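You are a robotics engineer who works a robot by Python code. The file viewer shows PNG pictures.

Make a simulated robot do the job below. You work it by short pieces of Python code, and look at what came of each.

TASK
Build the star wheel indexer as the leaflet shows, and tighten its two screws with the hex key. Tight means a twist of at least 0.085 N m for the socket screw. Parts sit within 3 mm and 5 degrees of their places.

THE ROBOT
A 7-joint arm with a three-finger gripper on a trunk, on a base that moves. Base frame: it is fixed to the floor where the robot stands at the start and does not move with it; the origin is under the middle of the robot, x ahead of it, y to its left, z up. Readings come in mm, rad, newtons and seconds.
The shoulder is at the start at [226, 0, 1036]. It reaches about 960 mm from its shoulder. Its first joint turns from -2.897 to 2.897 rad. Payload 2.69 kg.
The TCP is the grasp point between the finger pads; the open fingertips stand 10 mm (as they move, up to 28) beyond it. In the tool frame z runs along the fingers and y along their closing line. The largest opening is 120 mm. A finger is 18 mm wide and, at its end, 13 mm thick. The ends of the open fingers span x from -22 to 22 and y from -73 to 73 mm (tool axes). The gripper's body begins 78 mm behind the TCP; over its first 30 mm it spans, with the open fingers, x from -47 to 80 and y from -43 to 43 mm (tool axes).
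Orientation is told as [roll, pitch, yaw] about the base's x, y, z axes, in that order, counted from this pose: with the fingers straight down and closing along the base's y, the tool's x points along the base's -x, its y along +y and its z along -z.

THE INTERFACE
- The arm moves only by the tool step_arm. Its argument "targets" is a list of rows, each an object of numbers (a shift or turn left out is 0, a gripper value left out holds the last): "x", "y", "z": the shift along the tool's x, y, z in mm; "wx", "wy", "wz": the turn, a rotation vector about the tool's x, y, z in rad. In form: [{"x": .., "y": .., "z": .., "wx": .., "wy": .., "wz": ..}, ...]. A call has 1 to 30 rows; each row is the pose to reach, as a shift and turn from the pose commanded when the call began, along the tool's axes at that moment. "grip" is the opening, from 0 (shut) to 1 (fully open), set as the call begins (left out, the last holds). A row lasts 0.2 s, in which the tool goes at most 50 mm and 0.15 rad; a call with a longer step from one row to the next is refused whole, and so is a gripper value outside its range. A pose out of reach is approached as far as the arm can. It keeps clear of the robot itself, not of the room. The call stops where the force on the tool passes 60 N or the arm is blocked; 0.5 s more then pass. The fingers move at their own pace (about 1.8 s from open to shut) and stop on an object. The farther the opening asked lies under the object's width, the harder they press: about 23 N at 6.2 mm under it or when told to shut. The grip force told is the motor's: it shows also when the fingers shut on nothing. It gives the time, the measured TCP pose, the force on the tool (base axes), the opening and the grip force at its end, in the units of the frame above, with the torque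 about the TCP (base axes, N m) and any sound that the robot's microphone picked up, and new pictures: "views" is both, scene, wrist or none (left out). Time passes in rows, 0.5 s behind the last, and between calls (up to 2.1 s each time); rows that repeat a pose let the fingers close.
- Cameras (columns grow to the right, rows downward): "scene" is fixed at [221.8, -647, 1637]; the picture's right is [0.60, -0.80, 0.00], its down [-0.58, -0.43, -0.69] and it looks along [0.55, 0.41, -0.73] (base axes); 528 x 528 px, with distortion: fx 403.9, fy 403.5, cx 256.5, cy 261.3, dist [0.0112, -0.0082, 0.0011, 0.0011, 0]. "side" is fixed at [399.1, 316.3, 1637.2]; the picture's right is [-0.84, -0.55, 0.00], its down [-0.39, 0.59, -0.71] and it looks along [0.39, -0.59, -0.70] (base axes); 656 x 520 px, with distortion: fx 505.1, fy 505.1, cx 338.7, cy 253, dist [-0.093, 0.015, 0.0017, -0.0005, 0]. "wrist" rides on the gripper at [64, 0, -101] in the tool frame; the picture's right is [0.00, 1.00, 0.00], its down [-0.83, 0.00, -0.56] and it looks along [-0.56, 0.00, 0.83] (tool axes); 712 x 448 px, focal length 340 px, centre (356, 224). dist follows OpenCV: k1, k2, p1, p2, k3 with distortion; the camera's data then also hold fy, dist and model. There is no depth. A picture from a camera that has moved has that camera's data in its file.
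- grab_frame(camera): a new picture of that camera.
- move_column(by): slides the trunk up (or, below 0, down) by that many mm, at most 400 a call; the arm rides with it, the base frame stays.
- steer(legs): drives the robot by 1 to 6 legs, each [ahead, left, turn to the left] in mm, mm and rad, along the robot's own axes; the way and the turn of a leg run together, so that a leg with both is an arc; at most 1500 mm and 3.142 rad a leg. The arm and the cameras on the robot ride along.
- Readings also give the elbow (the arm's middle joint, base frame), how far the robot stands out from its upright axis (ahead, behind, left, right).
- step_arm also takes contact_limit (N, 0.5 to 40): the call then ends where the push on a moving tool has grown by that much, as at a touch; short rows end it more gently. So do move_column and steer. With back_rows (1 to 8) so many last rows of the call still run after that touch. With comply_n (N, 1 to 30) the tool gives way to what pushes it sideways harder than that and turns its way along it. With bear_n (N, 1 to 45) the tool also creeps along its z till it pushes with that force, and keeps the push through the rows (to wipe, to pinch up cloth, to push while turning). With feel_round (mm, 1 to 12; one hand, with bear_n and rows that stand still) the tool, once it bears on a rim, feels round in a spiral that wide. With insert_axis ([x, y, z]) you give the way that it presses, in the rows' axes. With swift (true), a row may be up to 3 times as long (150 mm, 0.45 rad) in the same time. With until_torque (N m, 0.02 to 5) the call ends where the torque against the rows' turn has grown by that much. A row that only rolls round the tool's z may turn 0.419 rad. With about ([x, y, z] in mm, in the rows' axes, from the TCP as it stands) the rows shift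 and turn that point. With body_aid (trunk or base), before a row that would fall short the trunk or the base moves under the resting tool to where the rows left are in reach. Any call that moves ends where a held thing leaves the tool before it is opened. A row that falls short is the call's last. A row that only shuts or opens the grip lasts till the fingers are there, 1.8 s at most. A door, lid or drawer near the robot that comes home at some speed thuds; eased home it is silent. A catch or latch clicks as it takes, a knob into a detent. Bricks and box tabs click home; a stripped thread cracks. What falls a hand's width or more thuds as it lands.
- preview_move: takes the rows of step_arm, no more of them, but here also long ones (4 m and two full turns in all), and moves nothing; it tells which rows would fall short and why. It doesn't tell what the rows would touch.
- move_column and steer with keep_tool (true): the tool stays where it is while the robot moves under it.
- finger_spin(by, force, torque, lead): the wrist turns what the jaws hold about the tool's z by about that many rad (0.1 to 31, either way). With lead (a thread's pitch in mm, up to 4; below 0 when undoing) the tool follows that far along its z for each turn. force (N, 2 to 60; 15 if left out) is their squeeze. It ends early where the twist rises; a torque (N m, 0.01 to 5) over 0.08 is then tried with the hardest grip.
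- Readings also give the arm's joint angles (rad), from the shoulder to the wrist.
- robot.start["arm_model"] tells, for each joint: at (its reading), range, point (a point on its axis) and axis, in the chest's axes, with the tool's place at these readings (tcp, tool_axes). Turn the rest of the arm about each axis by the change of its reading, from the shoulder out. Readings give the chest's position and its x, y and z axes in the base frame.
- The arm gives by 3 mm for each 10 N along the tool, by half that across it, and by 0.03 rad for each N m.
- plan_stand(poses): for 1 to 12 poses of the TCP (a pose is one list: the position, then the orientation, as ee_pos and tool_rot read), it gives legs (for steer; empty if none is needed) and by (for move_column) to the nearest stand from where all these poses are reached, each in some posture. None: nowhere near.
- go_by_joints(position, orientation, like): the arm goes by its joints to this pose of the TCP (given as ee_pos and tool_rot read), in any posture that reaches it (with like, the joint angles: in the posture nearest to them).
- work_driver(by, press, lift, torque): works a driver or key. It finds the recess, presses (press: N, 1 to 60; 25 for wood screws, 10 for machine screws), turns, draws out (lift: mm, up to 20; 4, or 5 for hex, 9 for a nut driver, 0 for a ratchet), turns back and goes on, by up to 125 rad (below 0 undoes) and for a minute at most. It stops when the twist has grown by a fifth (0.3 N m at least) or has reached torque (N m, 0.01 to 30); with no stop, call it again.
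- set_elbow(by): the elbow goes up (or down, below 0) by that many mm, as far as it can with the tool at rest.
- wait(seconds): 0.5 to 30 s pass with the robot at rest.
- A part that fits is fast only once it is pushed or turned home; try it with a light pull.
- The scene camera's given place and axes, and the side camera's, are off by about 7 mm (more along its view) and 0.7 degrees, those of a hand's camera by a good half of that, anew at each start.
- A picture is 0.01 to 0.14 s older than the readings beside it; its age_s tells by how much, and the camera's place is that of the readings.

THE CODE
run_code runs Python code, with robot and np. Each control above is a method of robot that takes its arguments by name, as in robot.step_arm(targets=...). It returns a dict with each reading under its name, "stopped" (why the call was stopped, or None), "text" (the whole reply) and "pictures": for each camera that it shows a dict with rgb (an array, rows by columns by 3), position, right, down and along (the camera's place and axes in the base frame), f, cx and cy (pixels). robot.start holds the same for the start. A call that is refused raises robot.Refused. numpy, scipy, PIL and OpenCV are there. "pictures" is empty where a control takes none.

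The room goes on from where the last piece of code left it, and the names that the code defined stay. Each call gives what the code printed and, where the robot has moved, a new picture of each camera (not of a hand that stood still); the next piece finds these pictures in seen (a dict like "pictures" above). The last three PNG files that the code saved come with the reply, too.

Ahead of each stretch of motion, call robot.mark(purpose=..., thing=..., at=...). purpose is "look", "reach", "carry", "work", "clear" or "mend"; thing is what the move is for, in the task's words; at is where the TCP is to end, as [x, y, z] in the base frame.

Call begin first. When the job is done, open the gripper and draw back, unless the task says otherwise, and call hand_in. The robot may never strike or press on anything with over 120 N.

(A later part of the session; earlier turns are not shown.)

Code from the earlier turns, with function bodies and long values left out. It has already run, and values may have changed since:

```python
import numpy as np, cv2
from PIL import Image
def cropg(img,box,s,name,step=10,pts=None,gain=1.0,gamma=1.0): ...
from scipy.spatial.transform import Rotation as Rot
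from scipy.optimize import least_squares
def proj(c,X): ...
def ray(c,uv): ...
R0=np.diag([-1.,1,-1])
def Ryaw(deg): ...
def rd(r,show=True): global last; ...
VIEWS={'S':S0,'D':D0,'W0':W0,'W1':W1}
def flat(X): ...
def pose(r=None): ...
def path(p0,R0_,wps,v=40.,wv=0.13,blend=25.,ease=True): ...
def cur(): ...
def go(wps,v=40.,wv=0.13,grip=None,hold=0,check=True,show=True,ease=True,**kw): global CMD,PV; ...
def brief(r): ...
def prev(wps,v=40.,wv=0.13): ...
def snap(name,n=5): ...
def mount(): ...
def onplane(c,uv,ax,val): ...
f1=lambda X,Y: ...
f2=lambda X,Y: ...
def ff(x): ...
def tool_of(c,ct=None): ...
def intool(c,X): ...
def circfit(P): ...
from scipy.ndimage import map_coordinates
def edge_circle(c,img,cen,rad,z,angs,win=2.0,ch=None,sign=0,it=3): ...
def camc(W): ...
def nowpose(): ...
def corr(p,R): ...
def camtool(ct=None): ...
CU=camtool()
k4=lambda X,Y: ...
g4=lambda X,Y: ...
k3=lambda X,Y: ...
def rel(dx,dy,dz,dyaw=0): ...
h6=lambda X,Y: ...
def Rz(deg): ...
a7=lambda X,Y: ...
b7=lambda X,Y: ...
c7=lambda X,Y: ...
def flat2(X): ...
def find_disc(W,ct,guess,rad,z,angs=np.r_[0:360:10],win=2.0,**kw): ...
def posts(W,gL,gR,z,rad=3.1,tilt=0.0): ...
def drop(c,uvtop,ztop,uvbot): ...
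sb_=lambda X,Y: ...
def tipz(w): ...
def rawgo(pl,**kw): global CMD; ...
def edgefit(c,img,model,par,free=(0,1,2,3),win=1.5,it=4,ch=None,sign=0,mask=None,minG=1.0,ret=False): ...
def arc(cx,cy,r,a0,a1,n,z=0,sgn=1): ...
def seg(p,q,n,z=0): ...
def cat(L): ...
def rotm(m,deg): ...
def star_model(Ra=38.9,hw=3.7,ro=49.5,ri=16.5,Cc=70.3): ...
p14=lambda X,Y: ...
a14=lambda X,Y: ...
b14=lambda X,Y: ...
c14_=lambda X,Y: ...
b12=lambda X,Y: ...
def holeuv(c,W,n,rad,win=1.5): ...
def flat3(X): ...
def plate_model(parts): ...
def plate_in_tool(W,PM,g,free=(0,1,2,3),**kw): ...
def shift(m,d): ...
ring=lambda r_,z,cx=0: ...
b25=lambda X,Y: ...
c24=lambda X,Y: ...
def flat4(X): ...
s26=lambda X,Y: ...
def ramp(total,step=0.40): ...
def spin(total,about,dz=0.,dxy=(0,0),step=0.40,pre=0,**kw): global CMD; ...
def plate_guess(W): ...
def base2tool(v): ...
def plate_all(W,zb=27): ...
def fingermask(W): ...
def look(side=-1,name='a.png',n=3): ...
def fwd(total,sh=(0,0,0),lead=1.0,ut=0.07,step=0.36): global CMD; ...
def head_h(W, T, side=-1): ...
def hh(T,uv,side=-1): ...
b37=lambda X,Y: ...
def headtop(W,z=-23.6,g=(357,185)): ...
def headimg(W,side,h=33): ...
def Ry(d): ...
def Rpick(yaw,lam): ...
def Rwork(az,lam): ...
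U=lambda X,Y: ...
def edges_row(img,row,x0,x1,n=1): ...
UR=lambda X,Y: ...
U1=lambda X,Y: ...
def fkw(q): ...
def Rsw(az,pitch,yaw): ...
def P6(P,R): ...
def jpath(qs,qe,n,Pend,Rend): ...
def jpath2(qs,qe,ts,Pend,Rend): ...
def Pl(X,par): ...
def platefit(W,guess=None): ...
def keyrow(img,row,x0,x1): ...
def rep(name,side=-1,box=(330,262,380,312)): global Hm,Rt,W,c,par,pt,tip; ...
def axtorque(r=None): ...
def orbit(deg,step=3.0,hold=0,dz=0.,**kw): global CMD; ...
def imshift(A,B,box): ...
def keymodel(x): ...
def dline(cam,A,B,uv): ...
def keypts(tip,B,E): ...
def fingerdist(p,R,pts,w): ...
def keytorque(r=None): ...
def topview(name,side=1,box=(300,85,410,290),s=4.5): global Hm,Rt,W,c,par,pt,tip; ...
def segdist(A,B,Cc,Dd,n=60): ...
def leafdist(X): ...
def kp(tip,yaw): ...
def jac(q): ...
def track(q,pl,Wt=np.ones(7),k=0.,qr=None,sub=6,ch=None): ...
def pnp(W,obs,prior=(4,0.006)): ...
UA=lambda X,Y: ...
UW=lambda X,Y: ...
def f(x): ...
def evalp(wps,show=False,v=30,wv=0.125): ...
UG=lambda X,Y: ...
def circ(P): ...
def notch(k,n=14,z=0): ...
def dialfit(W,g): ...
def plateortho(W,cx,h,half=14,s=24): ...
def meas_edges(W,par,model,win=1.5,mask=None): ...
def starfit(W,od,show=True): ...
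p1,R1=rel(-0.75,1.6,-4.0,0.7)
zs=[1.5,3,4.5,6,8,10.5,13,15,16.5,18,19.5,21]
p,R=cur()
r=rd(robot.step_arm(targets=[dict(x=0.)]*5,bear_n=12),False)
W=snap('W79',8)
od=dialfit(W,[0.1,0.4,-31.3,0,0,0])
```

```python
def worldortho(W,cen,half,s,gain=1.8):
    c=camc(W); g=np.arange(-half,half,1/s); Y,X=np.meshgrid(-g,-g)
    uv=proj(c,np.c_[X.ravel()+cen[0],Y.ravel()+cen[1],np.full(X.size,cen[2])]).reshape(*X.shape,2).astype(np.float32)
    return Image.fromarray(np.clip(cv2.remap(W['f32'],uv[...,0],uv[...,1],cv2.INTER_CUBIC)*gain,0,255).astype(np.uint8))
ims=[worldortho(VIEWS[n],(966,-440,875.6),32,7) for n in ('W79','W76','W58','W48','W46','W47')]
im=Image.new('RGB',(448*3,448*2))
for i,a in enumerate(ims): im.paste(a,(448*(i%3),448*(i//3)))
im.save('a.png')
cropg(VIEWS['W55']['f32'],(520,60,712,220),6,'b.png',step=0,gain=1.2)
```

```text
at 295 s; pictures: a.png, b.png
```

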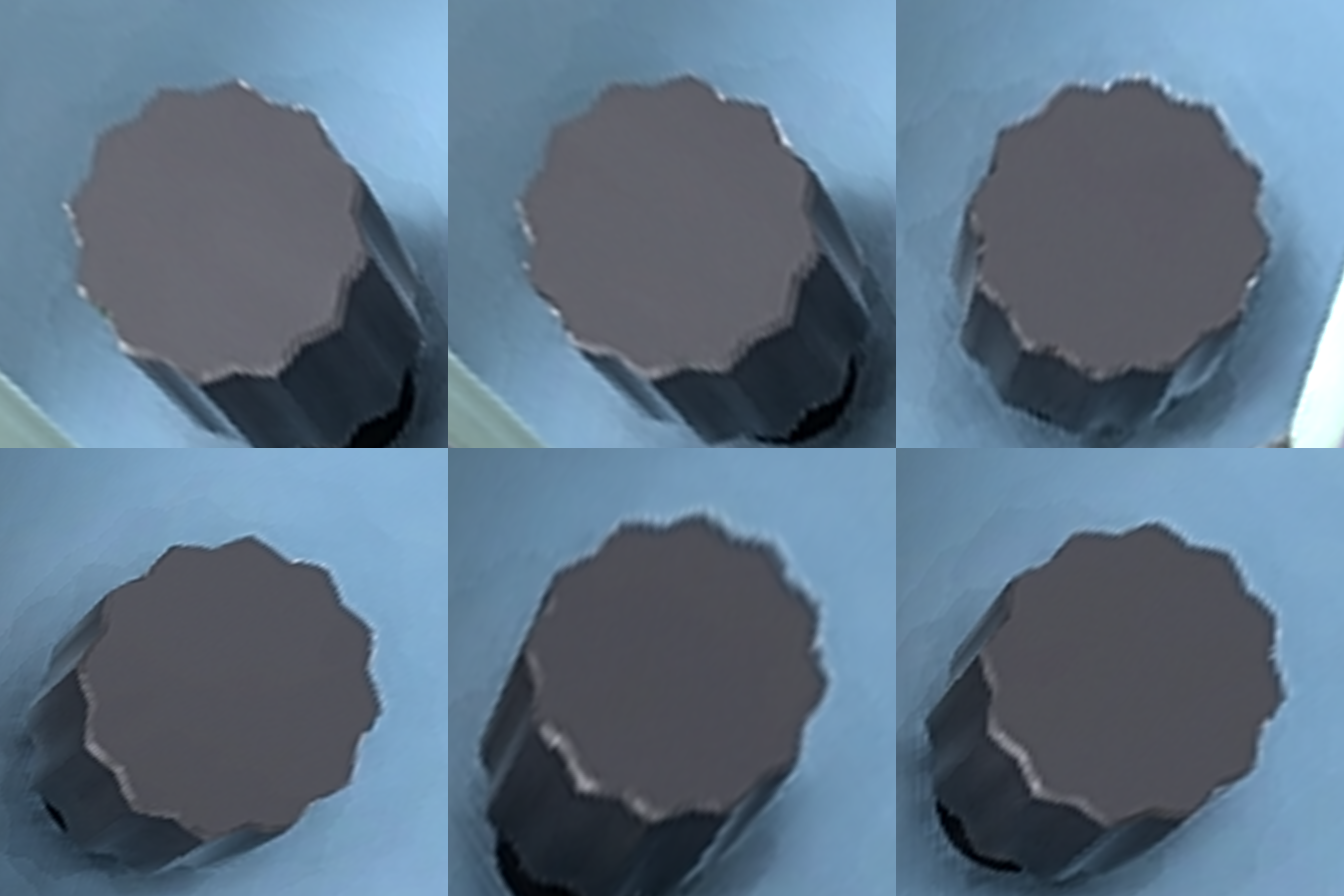

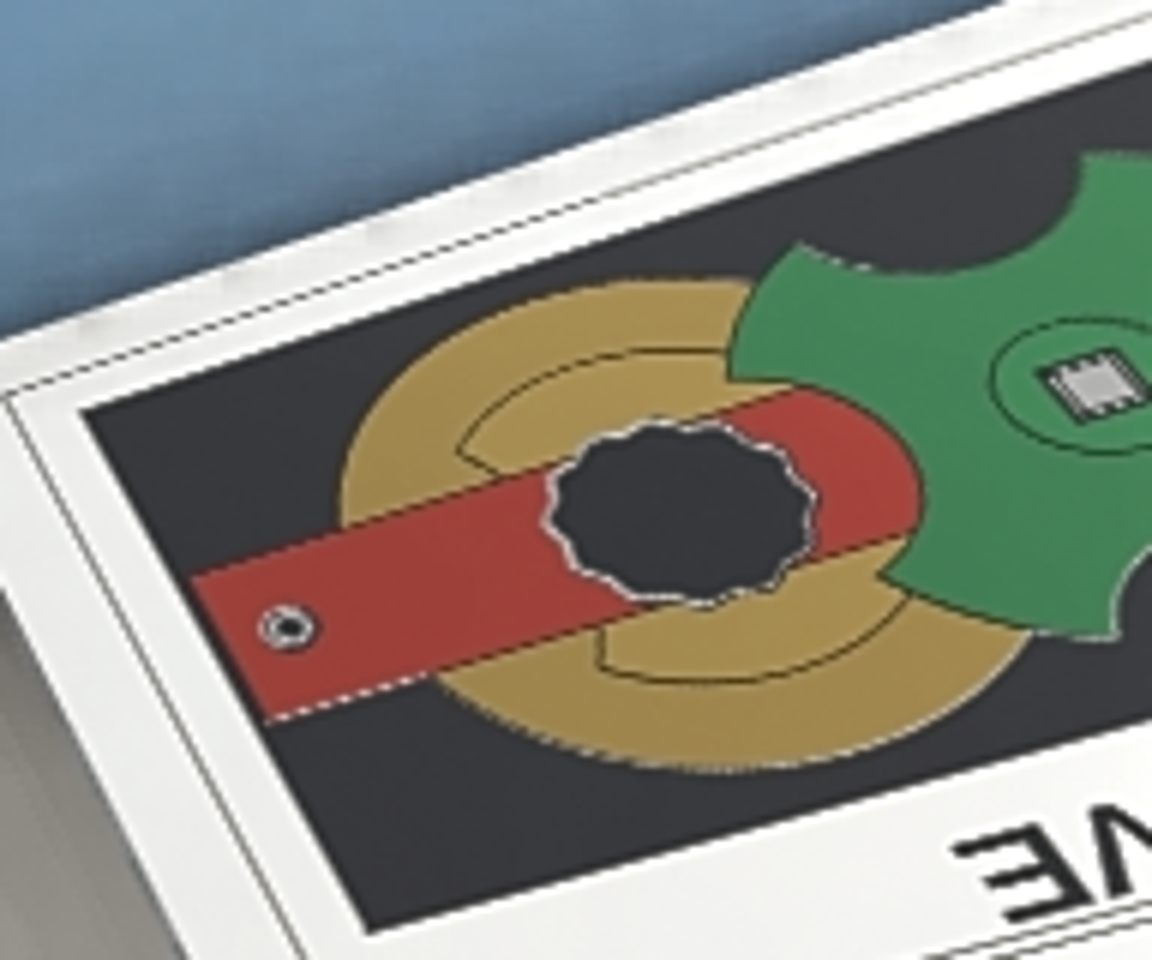

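```python
p0,R0c=pose(); KN=np.array([966,-439.5,875.6]); Pk=np.r_[KN[:2],893.0]
CMD=None
robot.mark(purpose='clear',thing='green dial',at=[float(a) for a in p0+[0,0,26]])
# the commanded pose lies about 3 mm under the measured one (press), so rise first by that while opening
rows=[dict(z=-1.5),dict(z=-3.),dict(z=-6.),dict(z=-15.),dict(z=-24.),dict(z=-29.)]
r=rd(robot.step_arm(targets=rows,grip=56/120),False); CMD=None; brief(r)
W=snap('W80',8); od=dialfit(W,[0.1,0.4,-31.3-(last['ee_pos'][2]-p0[2]),0,0,0]); print(od[0].round(2)); st,dy=starfit(W,od)
p1,R1=cur()
wps=[(np.array([900,-470,955.]),Ryaw(73)),(Pk+[-8,-3,42],Ryaw(68)),(Pk+[0,0,28],Ryaw(67.5))]
pl=path(p1,R1,wps,30,0.12); o=track(last['joint angles'],pl,sub=3)
print([ (int(el[2]),int(leafdist(np.linspace(el,p-235*R[:,2],20)))) for (q,el),(p,R) in zip(o,pl)], o[-1][0].round(2))
hb=np.array([[x,y,z] for x,y,z in [(-47,-43,-78),(-47,43,-78),(-47,-43,-108),(-47,43,-108),(-22,56,-25),(-9,-56,-25),(-22,42,28),(-9,-42,28),(-45,0,-235),(0,-45,-235)]],float)
print('hand to leaflet',leafdist((Ryaw(67.5)@hb.T).T+Pk))
```

```text
t 297.1 pos [827.9, -494.3, 954.4] rpy [ 0.11  0.11 78.04] F [-0.7, -0.2, 1.0] T [-0.01, -0.01, -0.02] w 56.0 gf 0.1 stop None
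   q [-1.049, 1.906, 1.306, 2.096, 1.148, 1.618, 0.464] elbow [706.8, -153.1, 1155.1] chest [358.4, -359.3, 1030.3]
   | joints allow a turn about the tool's z of: [2.618, -3.491]
   | stops so far: 1
W80 cam in tool [  64.54   -1.06 -100.07] [0.0049 1.     0.0019]
[-7.200e-01  1.000e+00 -5.541e+01 -1.000e-02  0.000e+00  0.000e+00]
plate [-3.596e+01  1.350e+00 -9.271e+01  1.801e+02  7.000e-02 -1.000e-01] 0.22 85 star top [ -0.78   1.36 -53.16] dial bottom [ -0.72   1.   -63.41] dyaw 0.11
[(1155, 246), (1150, 225), (1145, 201), (1137, 174), (1129, 145), (1120, 121), (1116, 113)] [-0.97  1.8   1.45  1.7   1.33  1.66  1.  ]
hand to leaflet 30.24040753059273
at 297 s; pictures: scene, wrist, side, a.png
```

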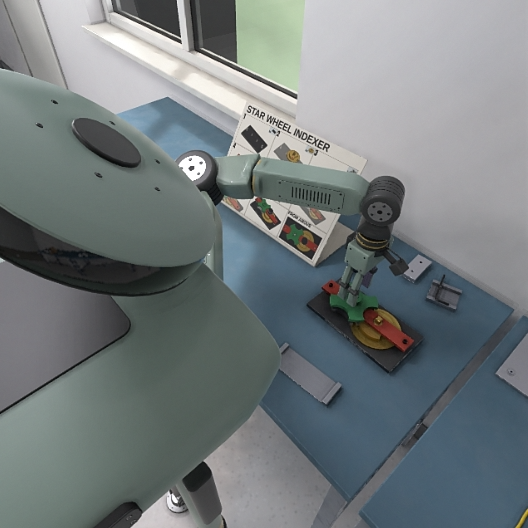

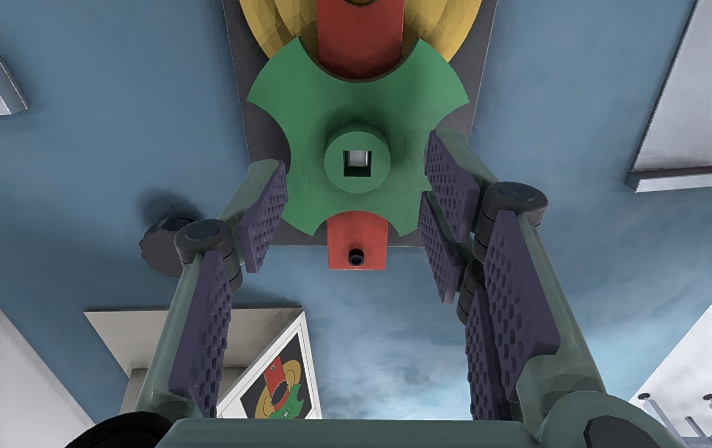

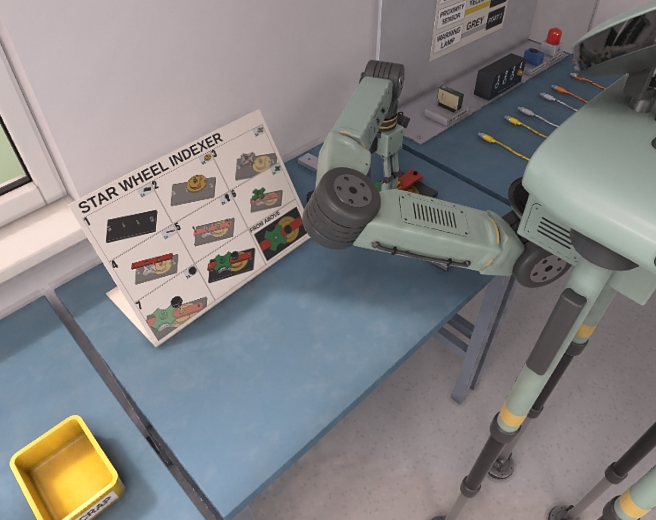

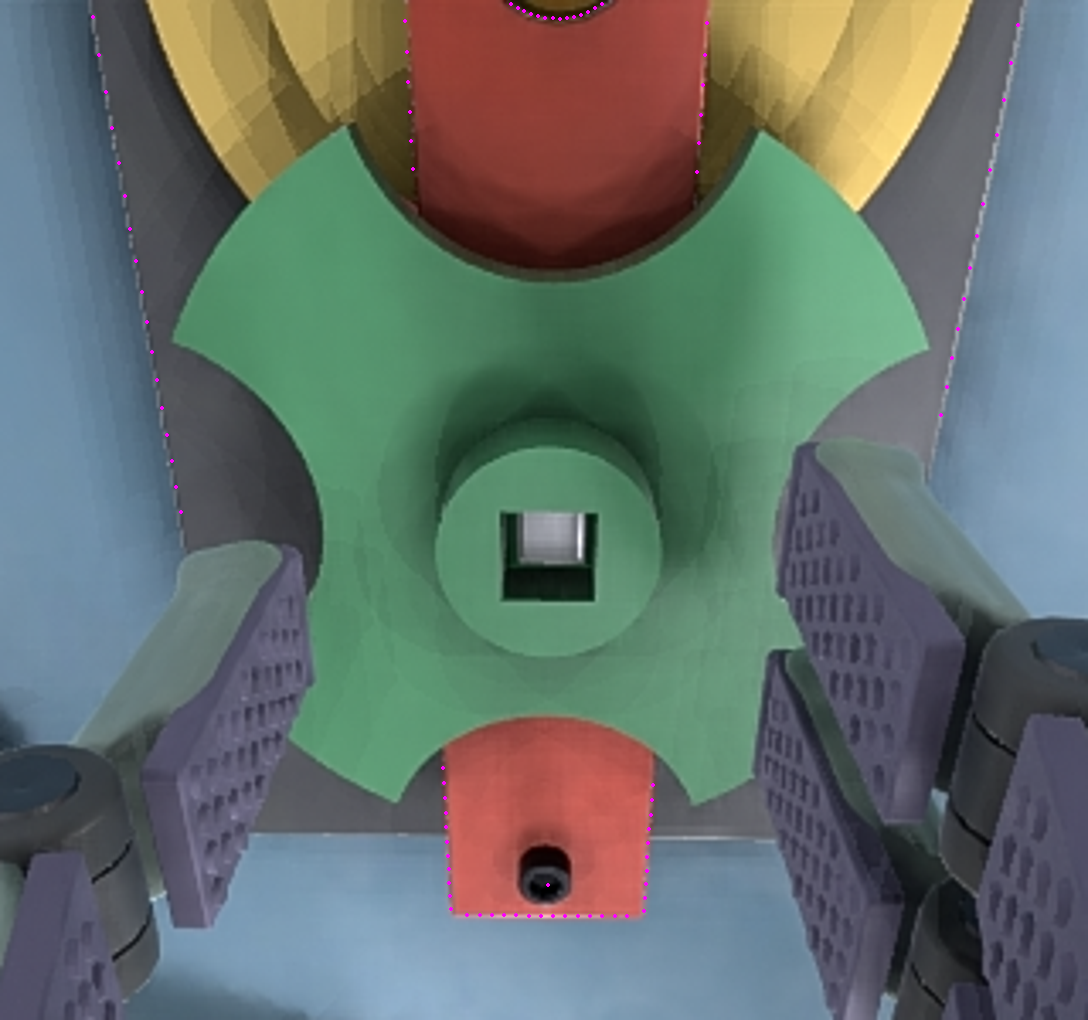

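```python
robot.mark(purpose='reach',thing='knob',at=[float(a) for a in Pk])
r=rawgo(pl+[pl[-1]])
W=snap('W81',8); c=camc(W); pt,Rt=tool_of(c); print(pt.round(2))
def lobes(ph=15,r0=21.6,r1=20.0):
    P=[];N=[]
    for k in range(12):
        a=np.radians(ph+30*k); A=r0*np.array([np.cos(a),np.sin(a)])
        for sg in(-1,1):
            b=a+sg*np.radians(15); B=r1*np.array([np.cos(b),np.sin(b)]); d=(B-A)/np.linalg.norm(B-A)*sg
            for t in(0.3,0.65): P.append(np.r_[A+(B-A)*t,0]); N.append([d[1],-d[0]])
    return np.array(P),np.array(N)
KNOB=lobes()
def knobfit(W,g):
    m=fingermask(W)
    o=edgefit(CU,W['f32'],KNOB,g,free=(0,1,2,3),win=2.0,it=4,mask=m,minG=3)
    o=edgefit(CU,W['f32'],KNOB,o[0],free=(0,1,2,3),win=0.9,it=3,mask=m,minG=3); return o
g=(Rt@R0).T@(KN-pt); ok=knobfit(W,np.r_[g,0,0,0]); print(g.round(2),ok[0].round(2),ok[1],ok[2])
cropg(W['f32'],(276,90,436,240),6,'a.png',step=10,gain=1.8,gamma=0.9,pts=ok[3])
```

```text
t 298.9 pos [966.5, -435.5, 921.1] rpy [ 0.29  0.11 67.27] F [0.4, 0.3, -0.5] T [-0.02, -0.03, 0.0] w 56.0 gf 0.1 stop None
   q [-0.976, 1.798, 1.45, 1.691, 1.326, 1.663, 1.014] elbow [735.0, -164.6, 1116.1] chest [358.5, -359.3, 1030.3]
   | joints allow a turn about the tool's z of: [1.92, -4.014]
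   | stops so far: 1
W81 cam in tool [  65.14   -2.09 -101.58] [0.0075 1.     0.0018]
[ 967.12 -436.47  921.93]
[ -3.05  -0.23 -46.34] [ -3.79   1.17 -44.18  -0.39   0.     0.  ] 0.30879167822723735 48
at 299 s; pictures: scene, wrist, side, a.png
```

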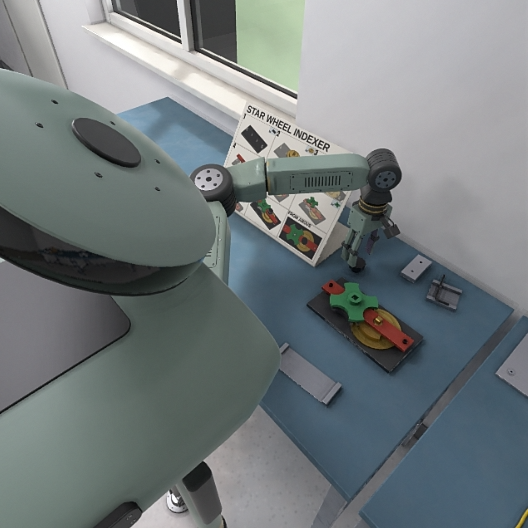

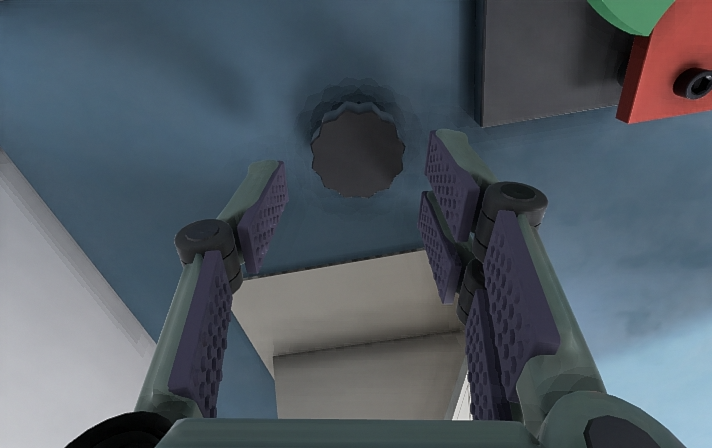

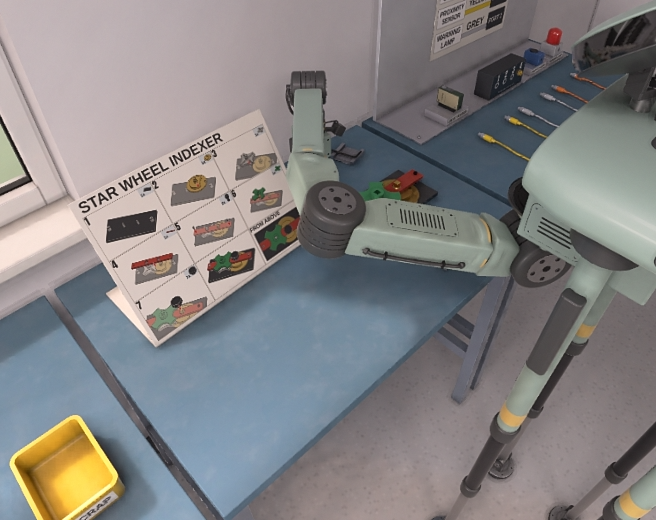

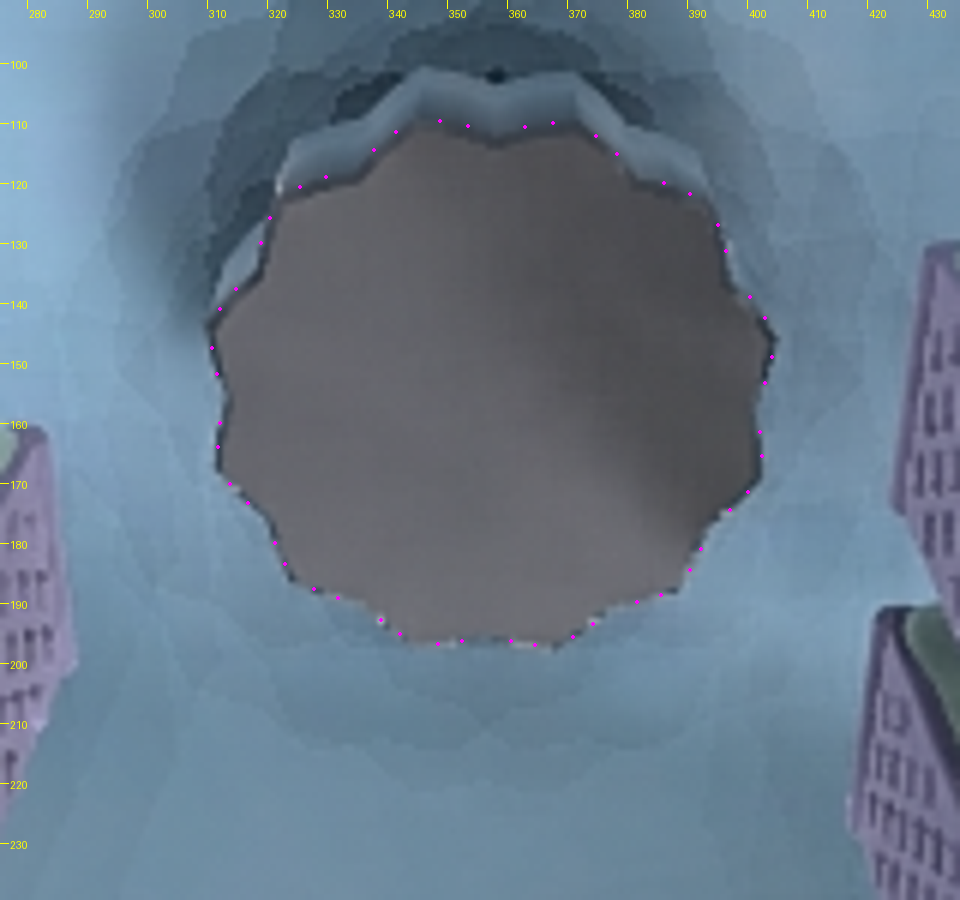

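```python
KNOB=lobes(15,22.0,20.4)
ok=knobfit(W,[-2.8,1.2,-46.8,0,0,0]); print(ok[0].round(2),ok[1])
p1,R1=rel(ok[0][0],ok[0][1],-29.3,ok[0][3])
robot.mark(purpose='reach',thing='knob',at=[float(a) for a in p1])
r=go([(p1+[0,0,16],R1),(p1,R1)],v=9,hold=0)
W=snap('W82',6); ok=knobfit(W,[0,0,-17.5,0,0,0]); print(ok[0].round(2),ok[1],ok[2])
if np.hypot(*ok[0][:2])<3.5:
    p,R=cur(); r=rawgo([(p,R)]*3,grip=0.0)
    W=snap('W83',8); ok=knobfit(W,[0,0,-17.5,0,0,0]); print(ok[0].round(2),ok[1],ok[2])
cropg(W['f32'],(266,110,446,270),5.5,'a.png',step=10,gain=1.8,gamma=0.9,pts=ok[3])
```

```text
[ -2.65   1.19 -46.93  -0.37   0.     0.  ] 0.3162304942670601
t 300.2 pos [966.3, -438.6, 889.1] rpy [ 0.11  0.   67.32] F [0.2, -0.7, 0.3] T [0.03, 0.0, -0.05] w 56.0 gf 0.0 stop None
   q [-0.977, 1.763, 1.492, 1.721, 1.368, 1.621, 0.997] elbow [736.8, -160.9, 1102.6] chest [358.4, -359.3, 1030.3]
   | joints allow a turn about the tool's z of: [1.92, -4.014]
   | stops so far: 1
W82 cam in tool [  63.81   -0.12 -102.6 ] [ 7.e-03  1.e+00 -4.e-04]
[ -0.7    1.48 -16.15  -1.02   0.     0.  ] 0.2886092526872988 48
t 301.4 pos [966.3, -438.7, 889.2] rpy [ 0.11  0.   67.32] F [0.8, -0.6, -0.1] T [0.02, 0.01, -0.01] w 43.2 gf 22.6 stop None
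   q [-0.977, 1.763, 1.492, 1.721, 1.368, 1.62, 0.997] elbow [736.8, -160.9, 1102.6] chest [358.4, -359.3, 1030.3]
   | mean force: [0.06, 0.04, 0.09]
   | joints allow a turn about the tool's z of: [1.92, -4.014]
   | stops so far: 1
W83 cam in tool [ 6.375e+01  1.000e-02 -1.026e+02] [7.e-03 1.e+00 1.e-04]
[ -1.02   0.21 -15.69  -0.19   0.     0.  ] 0.2326982053101 31
at 301 s; pictures: scene, wrist, side, a.png
```

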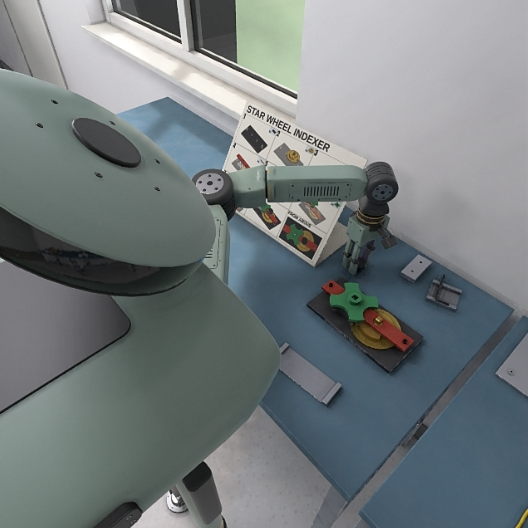

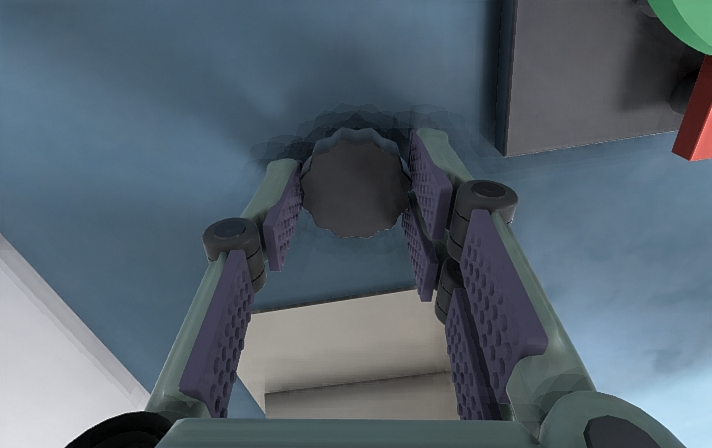

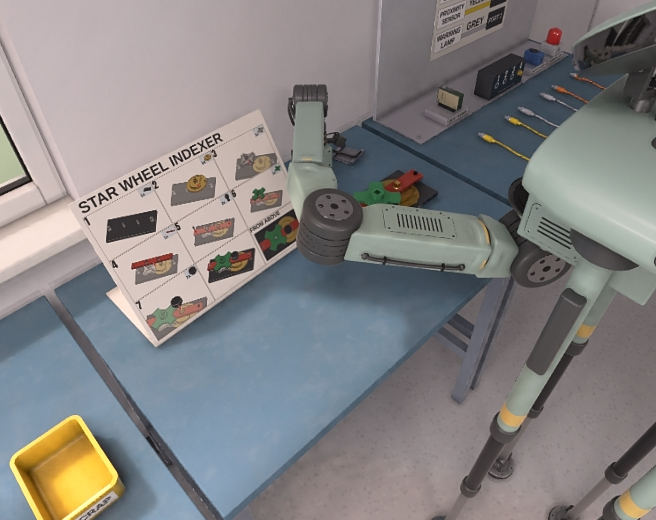

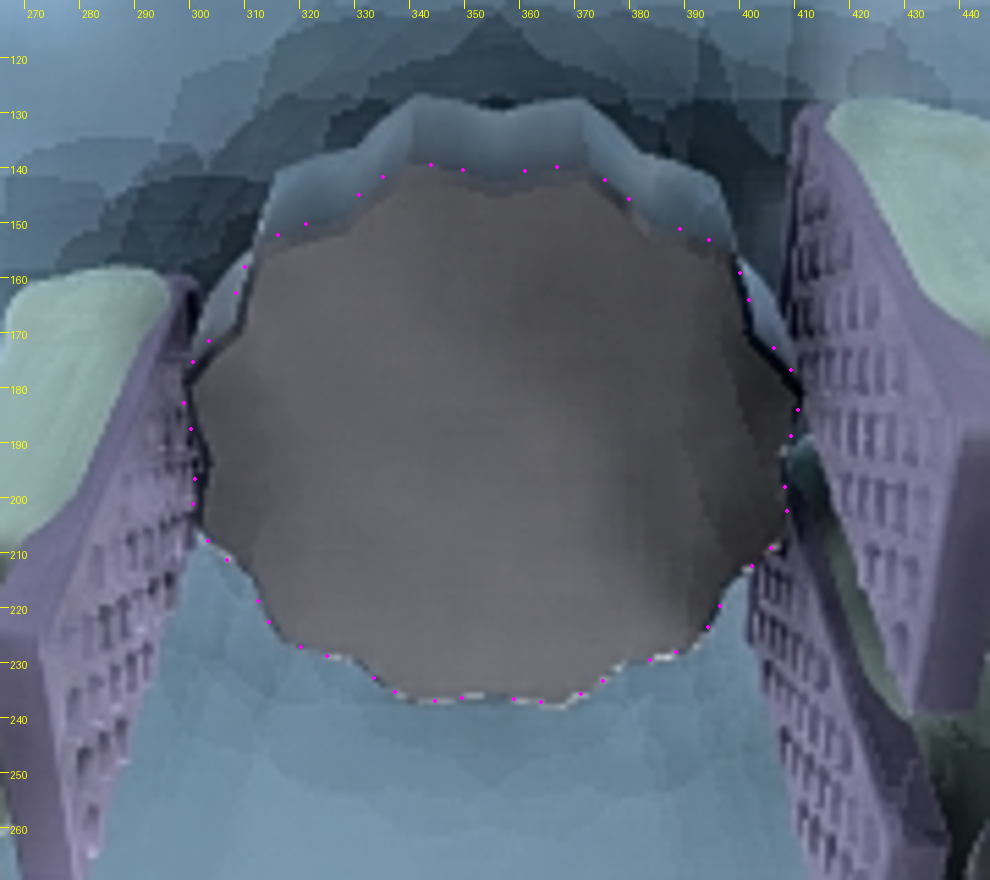

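```python
KC=np.array([-1.1,0.2])
p0,R0c=cur(); GOLD=np.array([812.8,-564.6]); Rg=Ryaw(78.0); Pg=np.r_[GOLD,950]-(Rg@R0)@np.r_[KC,0]
wps=[(p0+[-4,-6,52],R0c),(np.array([885,-535,966.]),Ryaw(75)),(Pg+[8,0,12],Rg),(Pg,Rg)]
pl=[(p0+[0,0,2],R0c),(p0+[0,0,7],R0c)]+path(p0+[0,0,7],R0c,wps,28,0.12); pl.append(pl[-1]); print(len(pl))
o=track(last['joint angles'],pl,sub=3); E=np.array([e for _,e in o]); print(E[:,2].min(),E[:,2].max(),o[-1][0].round(2))
robot.mark(purpose='carry',thing='knob',at=[float(Pg[0]),float(Pg[1]),931.0])
r=rawgo(pl)
def goldfit(name):
    global W,ok,gs,op
    W=snap(name,8); ok=knobfit(W,[-1,0.2,-15.7,0,0,0]); m=fingermask(W)
    for dz in (0,-14):
        uv=proj(CU,arc(0,0,23.5,0,350,36)[0]+ok[0][:3]+[0,0,dz]); cv2.fillPoly(m,[uv.round().astype(np.int32)],1)
    g=plate_guess(W)
    dl=proj(CU,[Pl(P_,g) for P_ in arc(-35.25,0,58,0,350,36,z=36)[0]]); cv2.fillPoly(m,[dl.round().astype(np.int32)],1)
    mod=cat([seg((-117,64.6),(117,64.6),50),seg((117,-64.6),(-117,-64.6),50),seg((120.1,-62),(120.1,62),24),seg((-120.1,62),(-120.1,-62),16),seg((-116,-18.1),(116,-18.1),60,z=27),seg((116,18.1),(-116,18.1),60,z=27),seg((-117.5,15),(-117.5,-15),10,z=27),seg((117.5,-15),(117.5,15),10,z=27)])
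    o=edgefit(CU,W['f32'],mod,g,free=(0,1,2,3),win=2.2,it=4,mask=m,minG=4)
    op=edgefit(CU,W['f32'],mod,o[0],free=(0,1,2,3),win=0.9,it=3,mask=m,minG=4)
    gs=Pl((35.25,0,39.5),op[0]); print('plate',op[0].round(2),round(op[1],2),op[2],'gold top',gs.round(2),'knob',ok[0][:4].round(2))
    od=dialfit(W,np.r_[Pl((-35.25,0,37),op[0]),op[0][3],0,0]); Rp=Rot.from_euler('zxy',np.radians(op[0][3:6])).as_matrix()
    print('dial in plate frame',(Rp.T@(od[0][:3]-op[0][:3])).round(2),round(od[0][3]-op[0][3],2),od[2])
    cropg(W['f32'],(136,0,576,400),2.6,'a.png',step=0,gain=1.3,gamma=0.9,pts=[u for u in op[3] if 0<=u[1]<448 and 0<=u[0]<712 and not m[int(u[1]),int(u[0])]]+list(ok[3])+list(od[3]))
goldfit('W84')
```

```text
14
1103.50455651634 1167.3829490335704 [-0.85  1.94  1.35  2.06  1.15  1.58  0.31]
t 304.4 pos [812.5, -563.8, 949.5] rpy [-0.17 -0.23 78.27] F [-0.5, -0.7, -0.9] T [0.01, 0.01, -0.02] w 43.2 gf 22.5 stop None
   q [-0.855, 1.936, 1.347, 2.068, 1.15, 1.585, 0.309] elbow [742.8, -208.2, 1168.3] chest [358.5, -359.2, 1030.3]
   | joints allow a turn about the tool's z of: [2.793, -3.316]
   | stops so far: 1
W84 cam in tool [  64.29   -1.07 -100.56] [0.0014 1.     0.0024]
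plate [ 3.5190e+01  1.2600e+00 -8.7770e+01  1.7986e+02  3.8000e-01  1.6000e-01] 0.23 78 gold top [  0.05   1.08 -48.17] knob [  1.33   0.38 -18.73  -0.94]
dial in plate frame [-35.06   0.38  36.51] -0.22 81
at 304 s; pictures: scene, wrist, side, a.png
```

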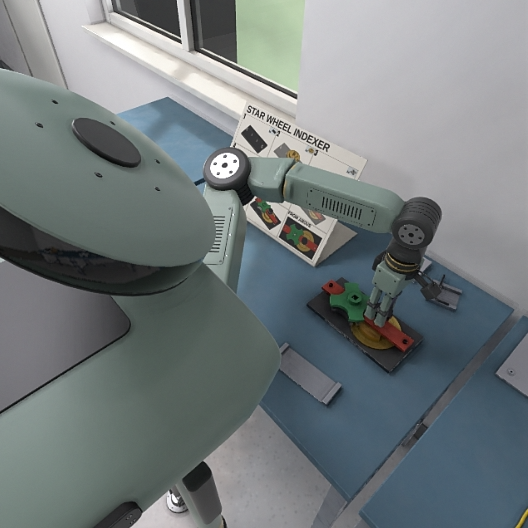

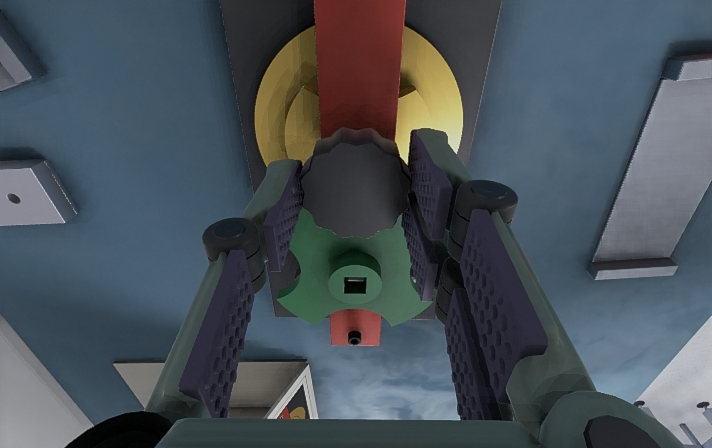

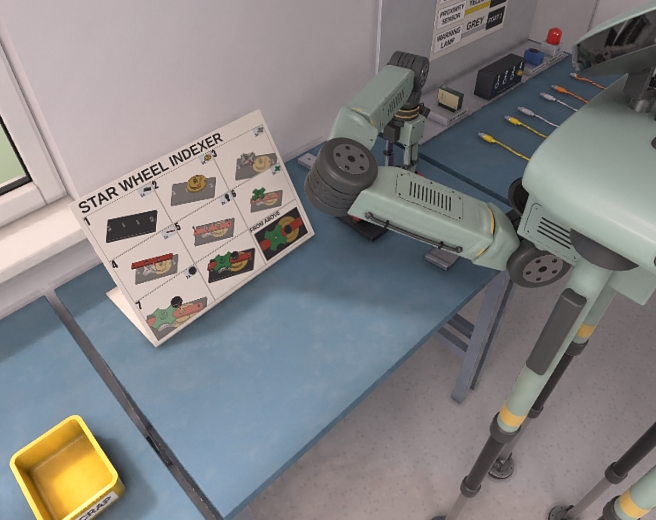

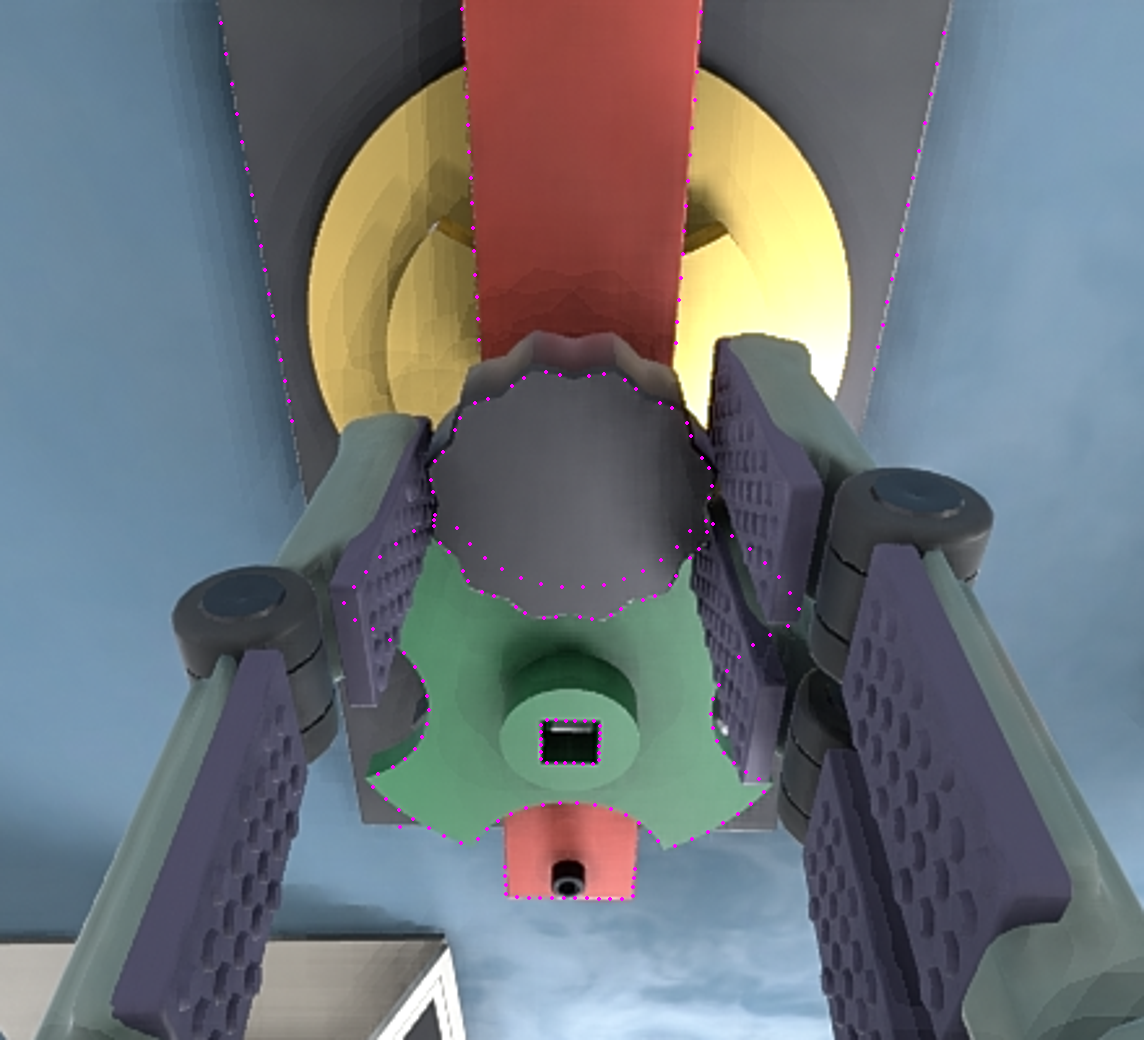

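```python
def rimpts(W,par,Rr=54.5,z=7,angs=None,win=3.0,mask=None,cam=None):
    c=cam or camc(W); Rp=Rot.from_euler('zxy',np.radians(par[3:6])).as_matrix(); t=np.linspace(-win,win,61); out=[]
    for a in np.radians(angs):
        n=np.array([np.cos(a),np.sin(a),0]); X=(np.array([35.25,0,z])+(Rr+t[:,None])*n)@Rp.T+par[:3]; uv=proj(c,X)
        if uv.min()<1 or uv[:,0].max()>710 or uv[:,1].max()>446 or mask[int(uv[30,1]),int(uv[30,0])]: continue
        v=np.array([map_coordinates(W['f32'][...,j],[uv[:,1],uv[:,0]],order=1) for j in range(3)]); yel=v[1]-v[2]
        if yel[0]<25 or yel[-1]>10: continue
        lum=v[0]+v[1]; g=-np.gradient(lum); w=np.clip(g-0.5*g.max(),0,None); out.append((uv*w[:,None]).sum(0)/w.sum())
    return np.array(out)
def rimfit(W,par,z,angs,cam=None,Rfix=None):
    c=cam or camc(W); uv=rimpts(W,par,angs=angs,mask=fingermask(W),cam=cam); Rp=Rot.from_euler('zxy',np.radians(par[3:6])).as_matrix()
    d=ray(c,uv)@Rp; o_=Rp.T@(c['position']-par[:3]); X=o_+d*((z-o_[2])/d[:,2])[:,None]
    s=least_squares(lambda x:np.hypot(X[:,0]-x[0],X[:,1]-x[1])-(Rfix or x[2])+0*x[2],[35,0,54],loss='soft_l1',f_scale=0.2); return s.x.round(2),len(uv),np.abs(s.fun).mean().round(2)
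angs=[a for a in range(-110,111,4) if abs(a)>24]
for n in ('W51','W55','W56','W57','W59','W60','W64','W66'):
    Wv=VIEWS[n]; pr=platefit(Wv)[0]; print(n,[rimfit(Wv,pr,z,angs) for z in (5,8)])
print('now',[rimfit(W,op[0],z,angs,cam=CU) for z in (5,8)])
```

```text
W51 [(array([3.525e+01, 2.000e-02, 5.608e+01]), 21, np.float64(0.11)), (array([33.75, -0.42, 55.44]), 21, np.float64(0.11))]
W55 [(array([3.590e+01, 4.000e-02, 5.623e+01]), 43, np.float64(0.1)), (array([33.69, -0.7 , 55.45]), 43, np.float64(0.1))]
W56 [(array([3.596e+01, 4.000e-02, 5.631e+01]), 27, np.float64(0.11)), (array([33.55, -0.59, 55.53]), 27, np.float64(0.11))]
W57 [(array([36.01,  0.29, 56.5 ]), 22, np.float64(0.07)), (array([33.53, -0.28, 55.72]), 22, np.float64(0.07))]
W59 [(array([33.55,  0.75, 57.03]), 22, np.float64(0.06)), (array([35.  ,  0.14, 56.27]), 22, np.float64(0.05))]
W60 [(array([33.71,  0.28, 56.66]), 22, np.float64(0.08)), (array([35.18, -0.32, 55.88]), 22, np.float64(0.08))]
W64 [(array([3.419e+01, 1.000e-02, 5.658e+01]), 22, np.float64(0.06)), (array([35.39, -0.78, 55.8 ]), 22, np.float64(0.06))]
W66 [(array([34.57, -0.16, 56.49]), 27, np.float64(0.06)), (array([35.71, -0.78, 55.71]), 27, np.float64(0.06))]
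now [(array([35.19, -0.25, 56.33]), 35, np.float64(0.05)), (array([36.25, -0.25, 55.4 ]), 35, np.float64(0.05))]
at 304 s; pictures: none, as the robot has not moved
```

```python
p,R=rel(0.5,1.0,0,-0.1)
zs=[1,3,5,6.5,8,9.5,11.5,13.5,15.5,17.5,19,20.5,22]
r=rawgo([(p-np.array([0,0,z]),R) for z in zs],contact_limit=4)
goldfit('W85'); print('rim',rimfit(W,op[0],6,angs,cam=CU))
```

```text
t 307.4 pos [813.2, -561.7, 933.4] rpy [-0.23 -0.23 78.15] F [-0.3, 0.0, 1.2] T [-0.01, 0.02, 0.0] w 43.2 gf 22.0 stop stopped in row 12: the force on the tool changed by as much as was asked; the commanded pose now lies on the row's line, as far along as the tool got
   q [-0.857, 1.916, 1.379, 2.091, 1.182, 1.56, 0.302] elbow [742.9, -209.2, 1160.3] chest [358.4, -359.3, 1030.3]
   | joints allow a turn about the tool's z of: [2.793, -3.316]
   | stops so far: 1
   | stopped in row 12: the force on the tool changed by as much as was asked; the commanded pose now lies on the row's line, as far along as the tool got
W85 cam in tool [  64.97   -0.53 -100.46] [ 4.1e-03  1.0e+00 -7.0e-04]
plate [ 3.5080e+01  7.4000e-01 -7.0960e+01  1.7989e+02  2.6000e-01  1.6000e-01] 0.32 77 gold top [ -0.05   0.63 -31.36] knob [  1.06   0.41 -18.02  -0.82]
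dial in plate frame [-34.26   0.45  36.59] -0.14 87
rim (array([36.37, -0.07, 56.08]), 31, np.float64(0.05))
at 307 s; pictures: scene, wrist, side, a.png
```

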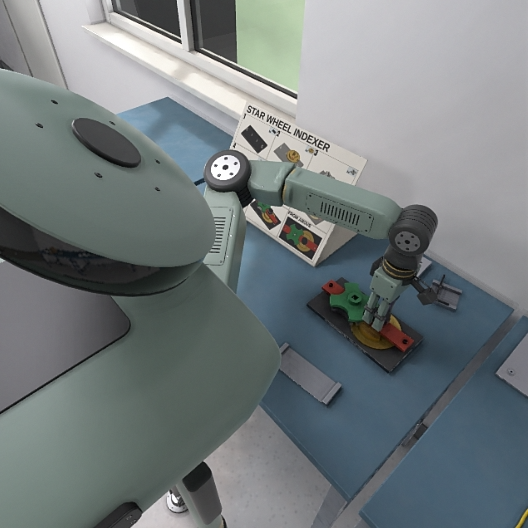

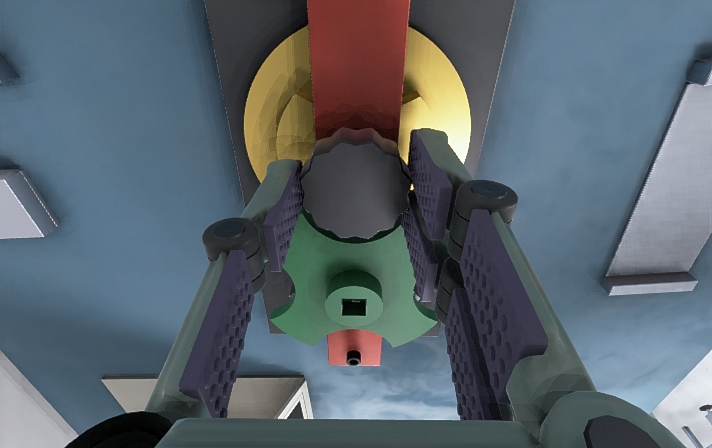

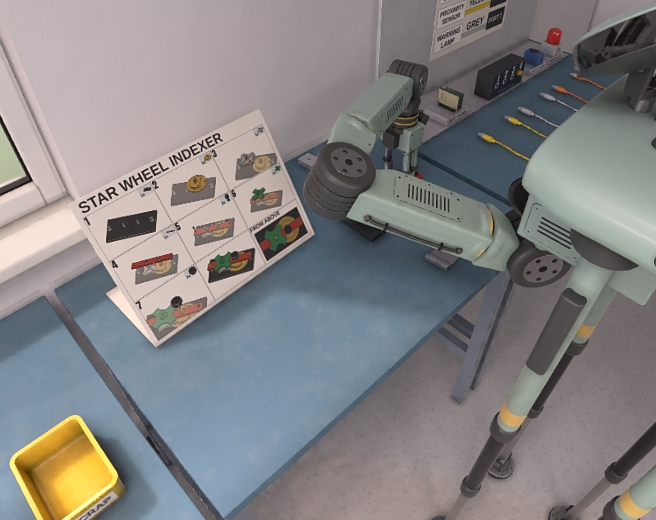

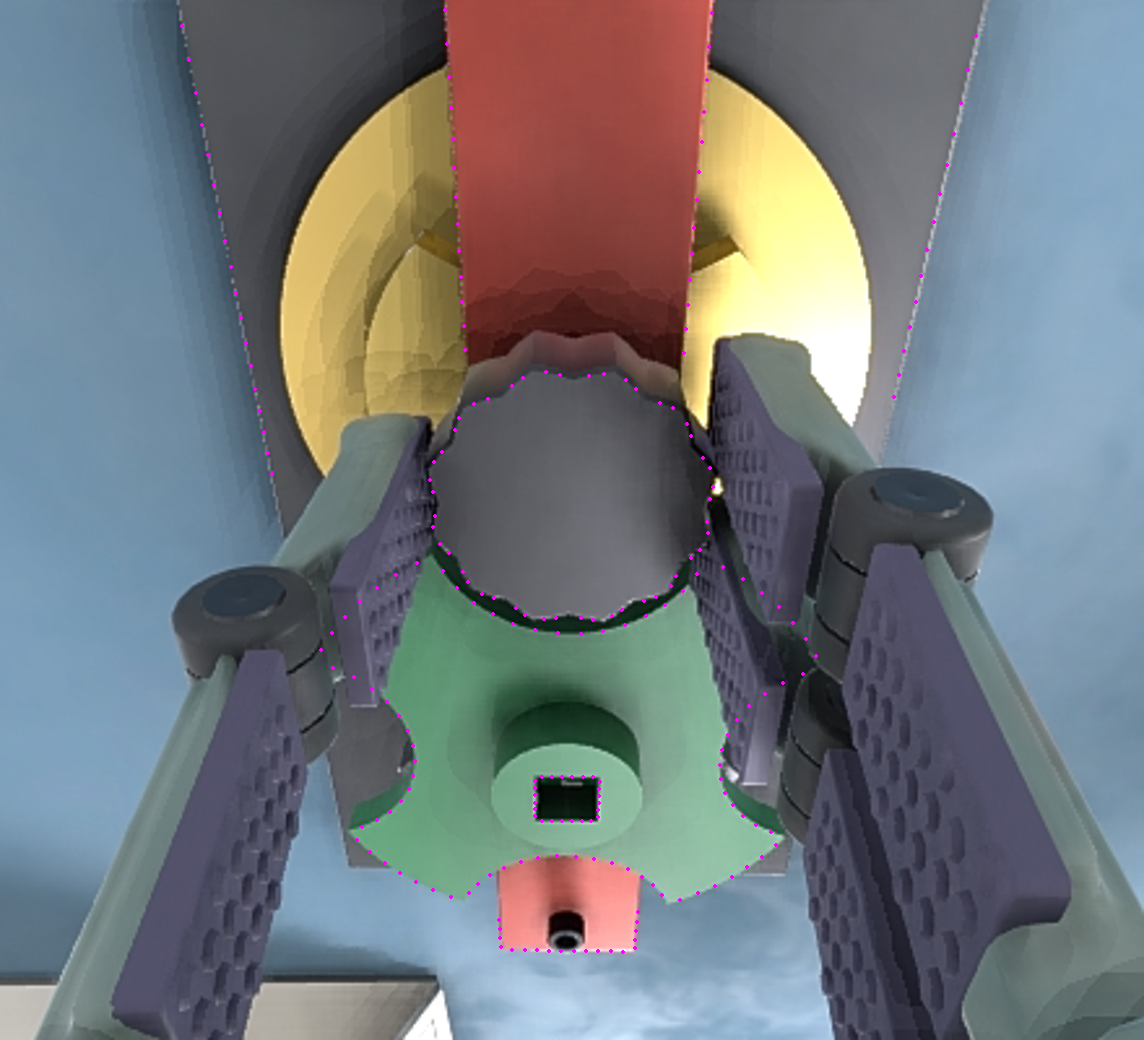

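```python
p,R=cur()
robot.mark(purpose='work',thing='knob',at=[float(a) for a in p-[0,0,1]])
r=rd(robot.step_arm(targets=[dict(x=0.)]*6,bear_n=16),False); CMD=None; brief(r)
goldfit('W86'); print('rim',rimfit(W,op[0],6,angs,cam=CU))
print('knob shift in picture',imshift(VIEWS['W85'],VIEWS['W86'],(325,222,385,240)),imshift(VIEWS['W83'],VIEWS['W86'],(335,120,375,145)),'dial',imshift(VIEWS['W85'],VIEWS['W86'],(330,285,380,325)))
```

```text
t 308.7 pos [813.3, -561.6, 933.3] rpy [-0.17  0.   78.09] F [-2.5, -0.7, 13.6] T [-0.01, 0.21, 0.01] w 43.2 gf 22.2 stop None
   q [-0.857, 1.913, 1.381, 2.087, 1.182, 1.559, 0.305] elbow [744.2, -208.3, 1154.5] chest [357.0, -360.5, 1031.6]
   | mean force: [-1.64, -0.68, 14.1]
   | joints allow a turn about the tool's z of: [2.793, -3.316]
   | stops so far: 1
W86 cam in tool [ 65.54   0.8  -99.4 ] [ 0.0052  1.     -0.0016]
plate [ 3.4770e+01  7.6000e-01 -7.0820e+01  1.7992e+02  1.5000e-01 -3.0000e-02] 0.36 76 gold top [ -0.5    0.7  -31.34] knob [  1.02   0.4  -17.92  -0.88]
dial in plate frame [-34.44   0.53  36.74] -0.08 87
rim (array([36.02, -0.07, 56.05]), 34, np.float64(0.05))
knob shift in picture [0.03 0.04] [0.05 0.05] dial [0.14 0.24]
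at 309 s; pictures: scene, wrist, side, a.png
```

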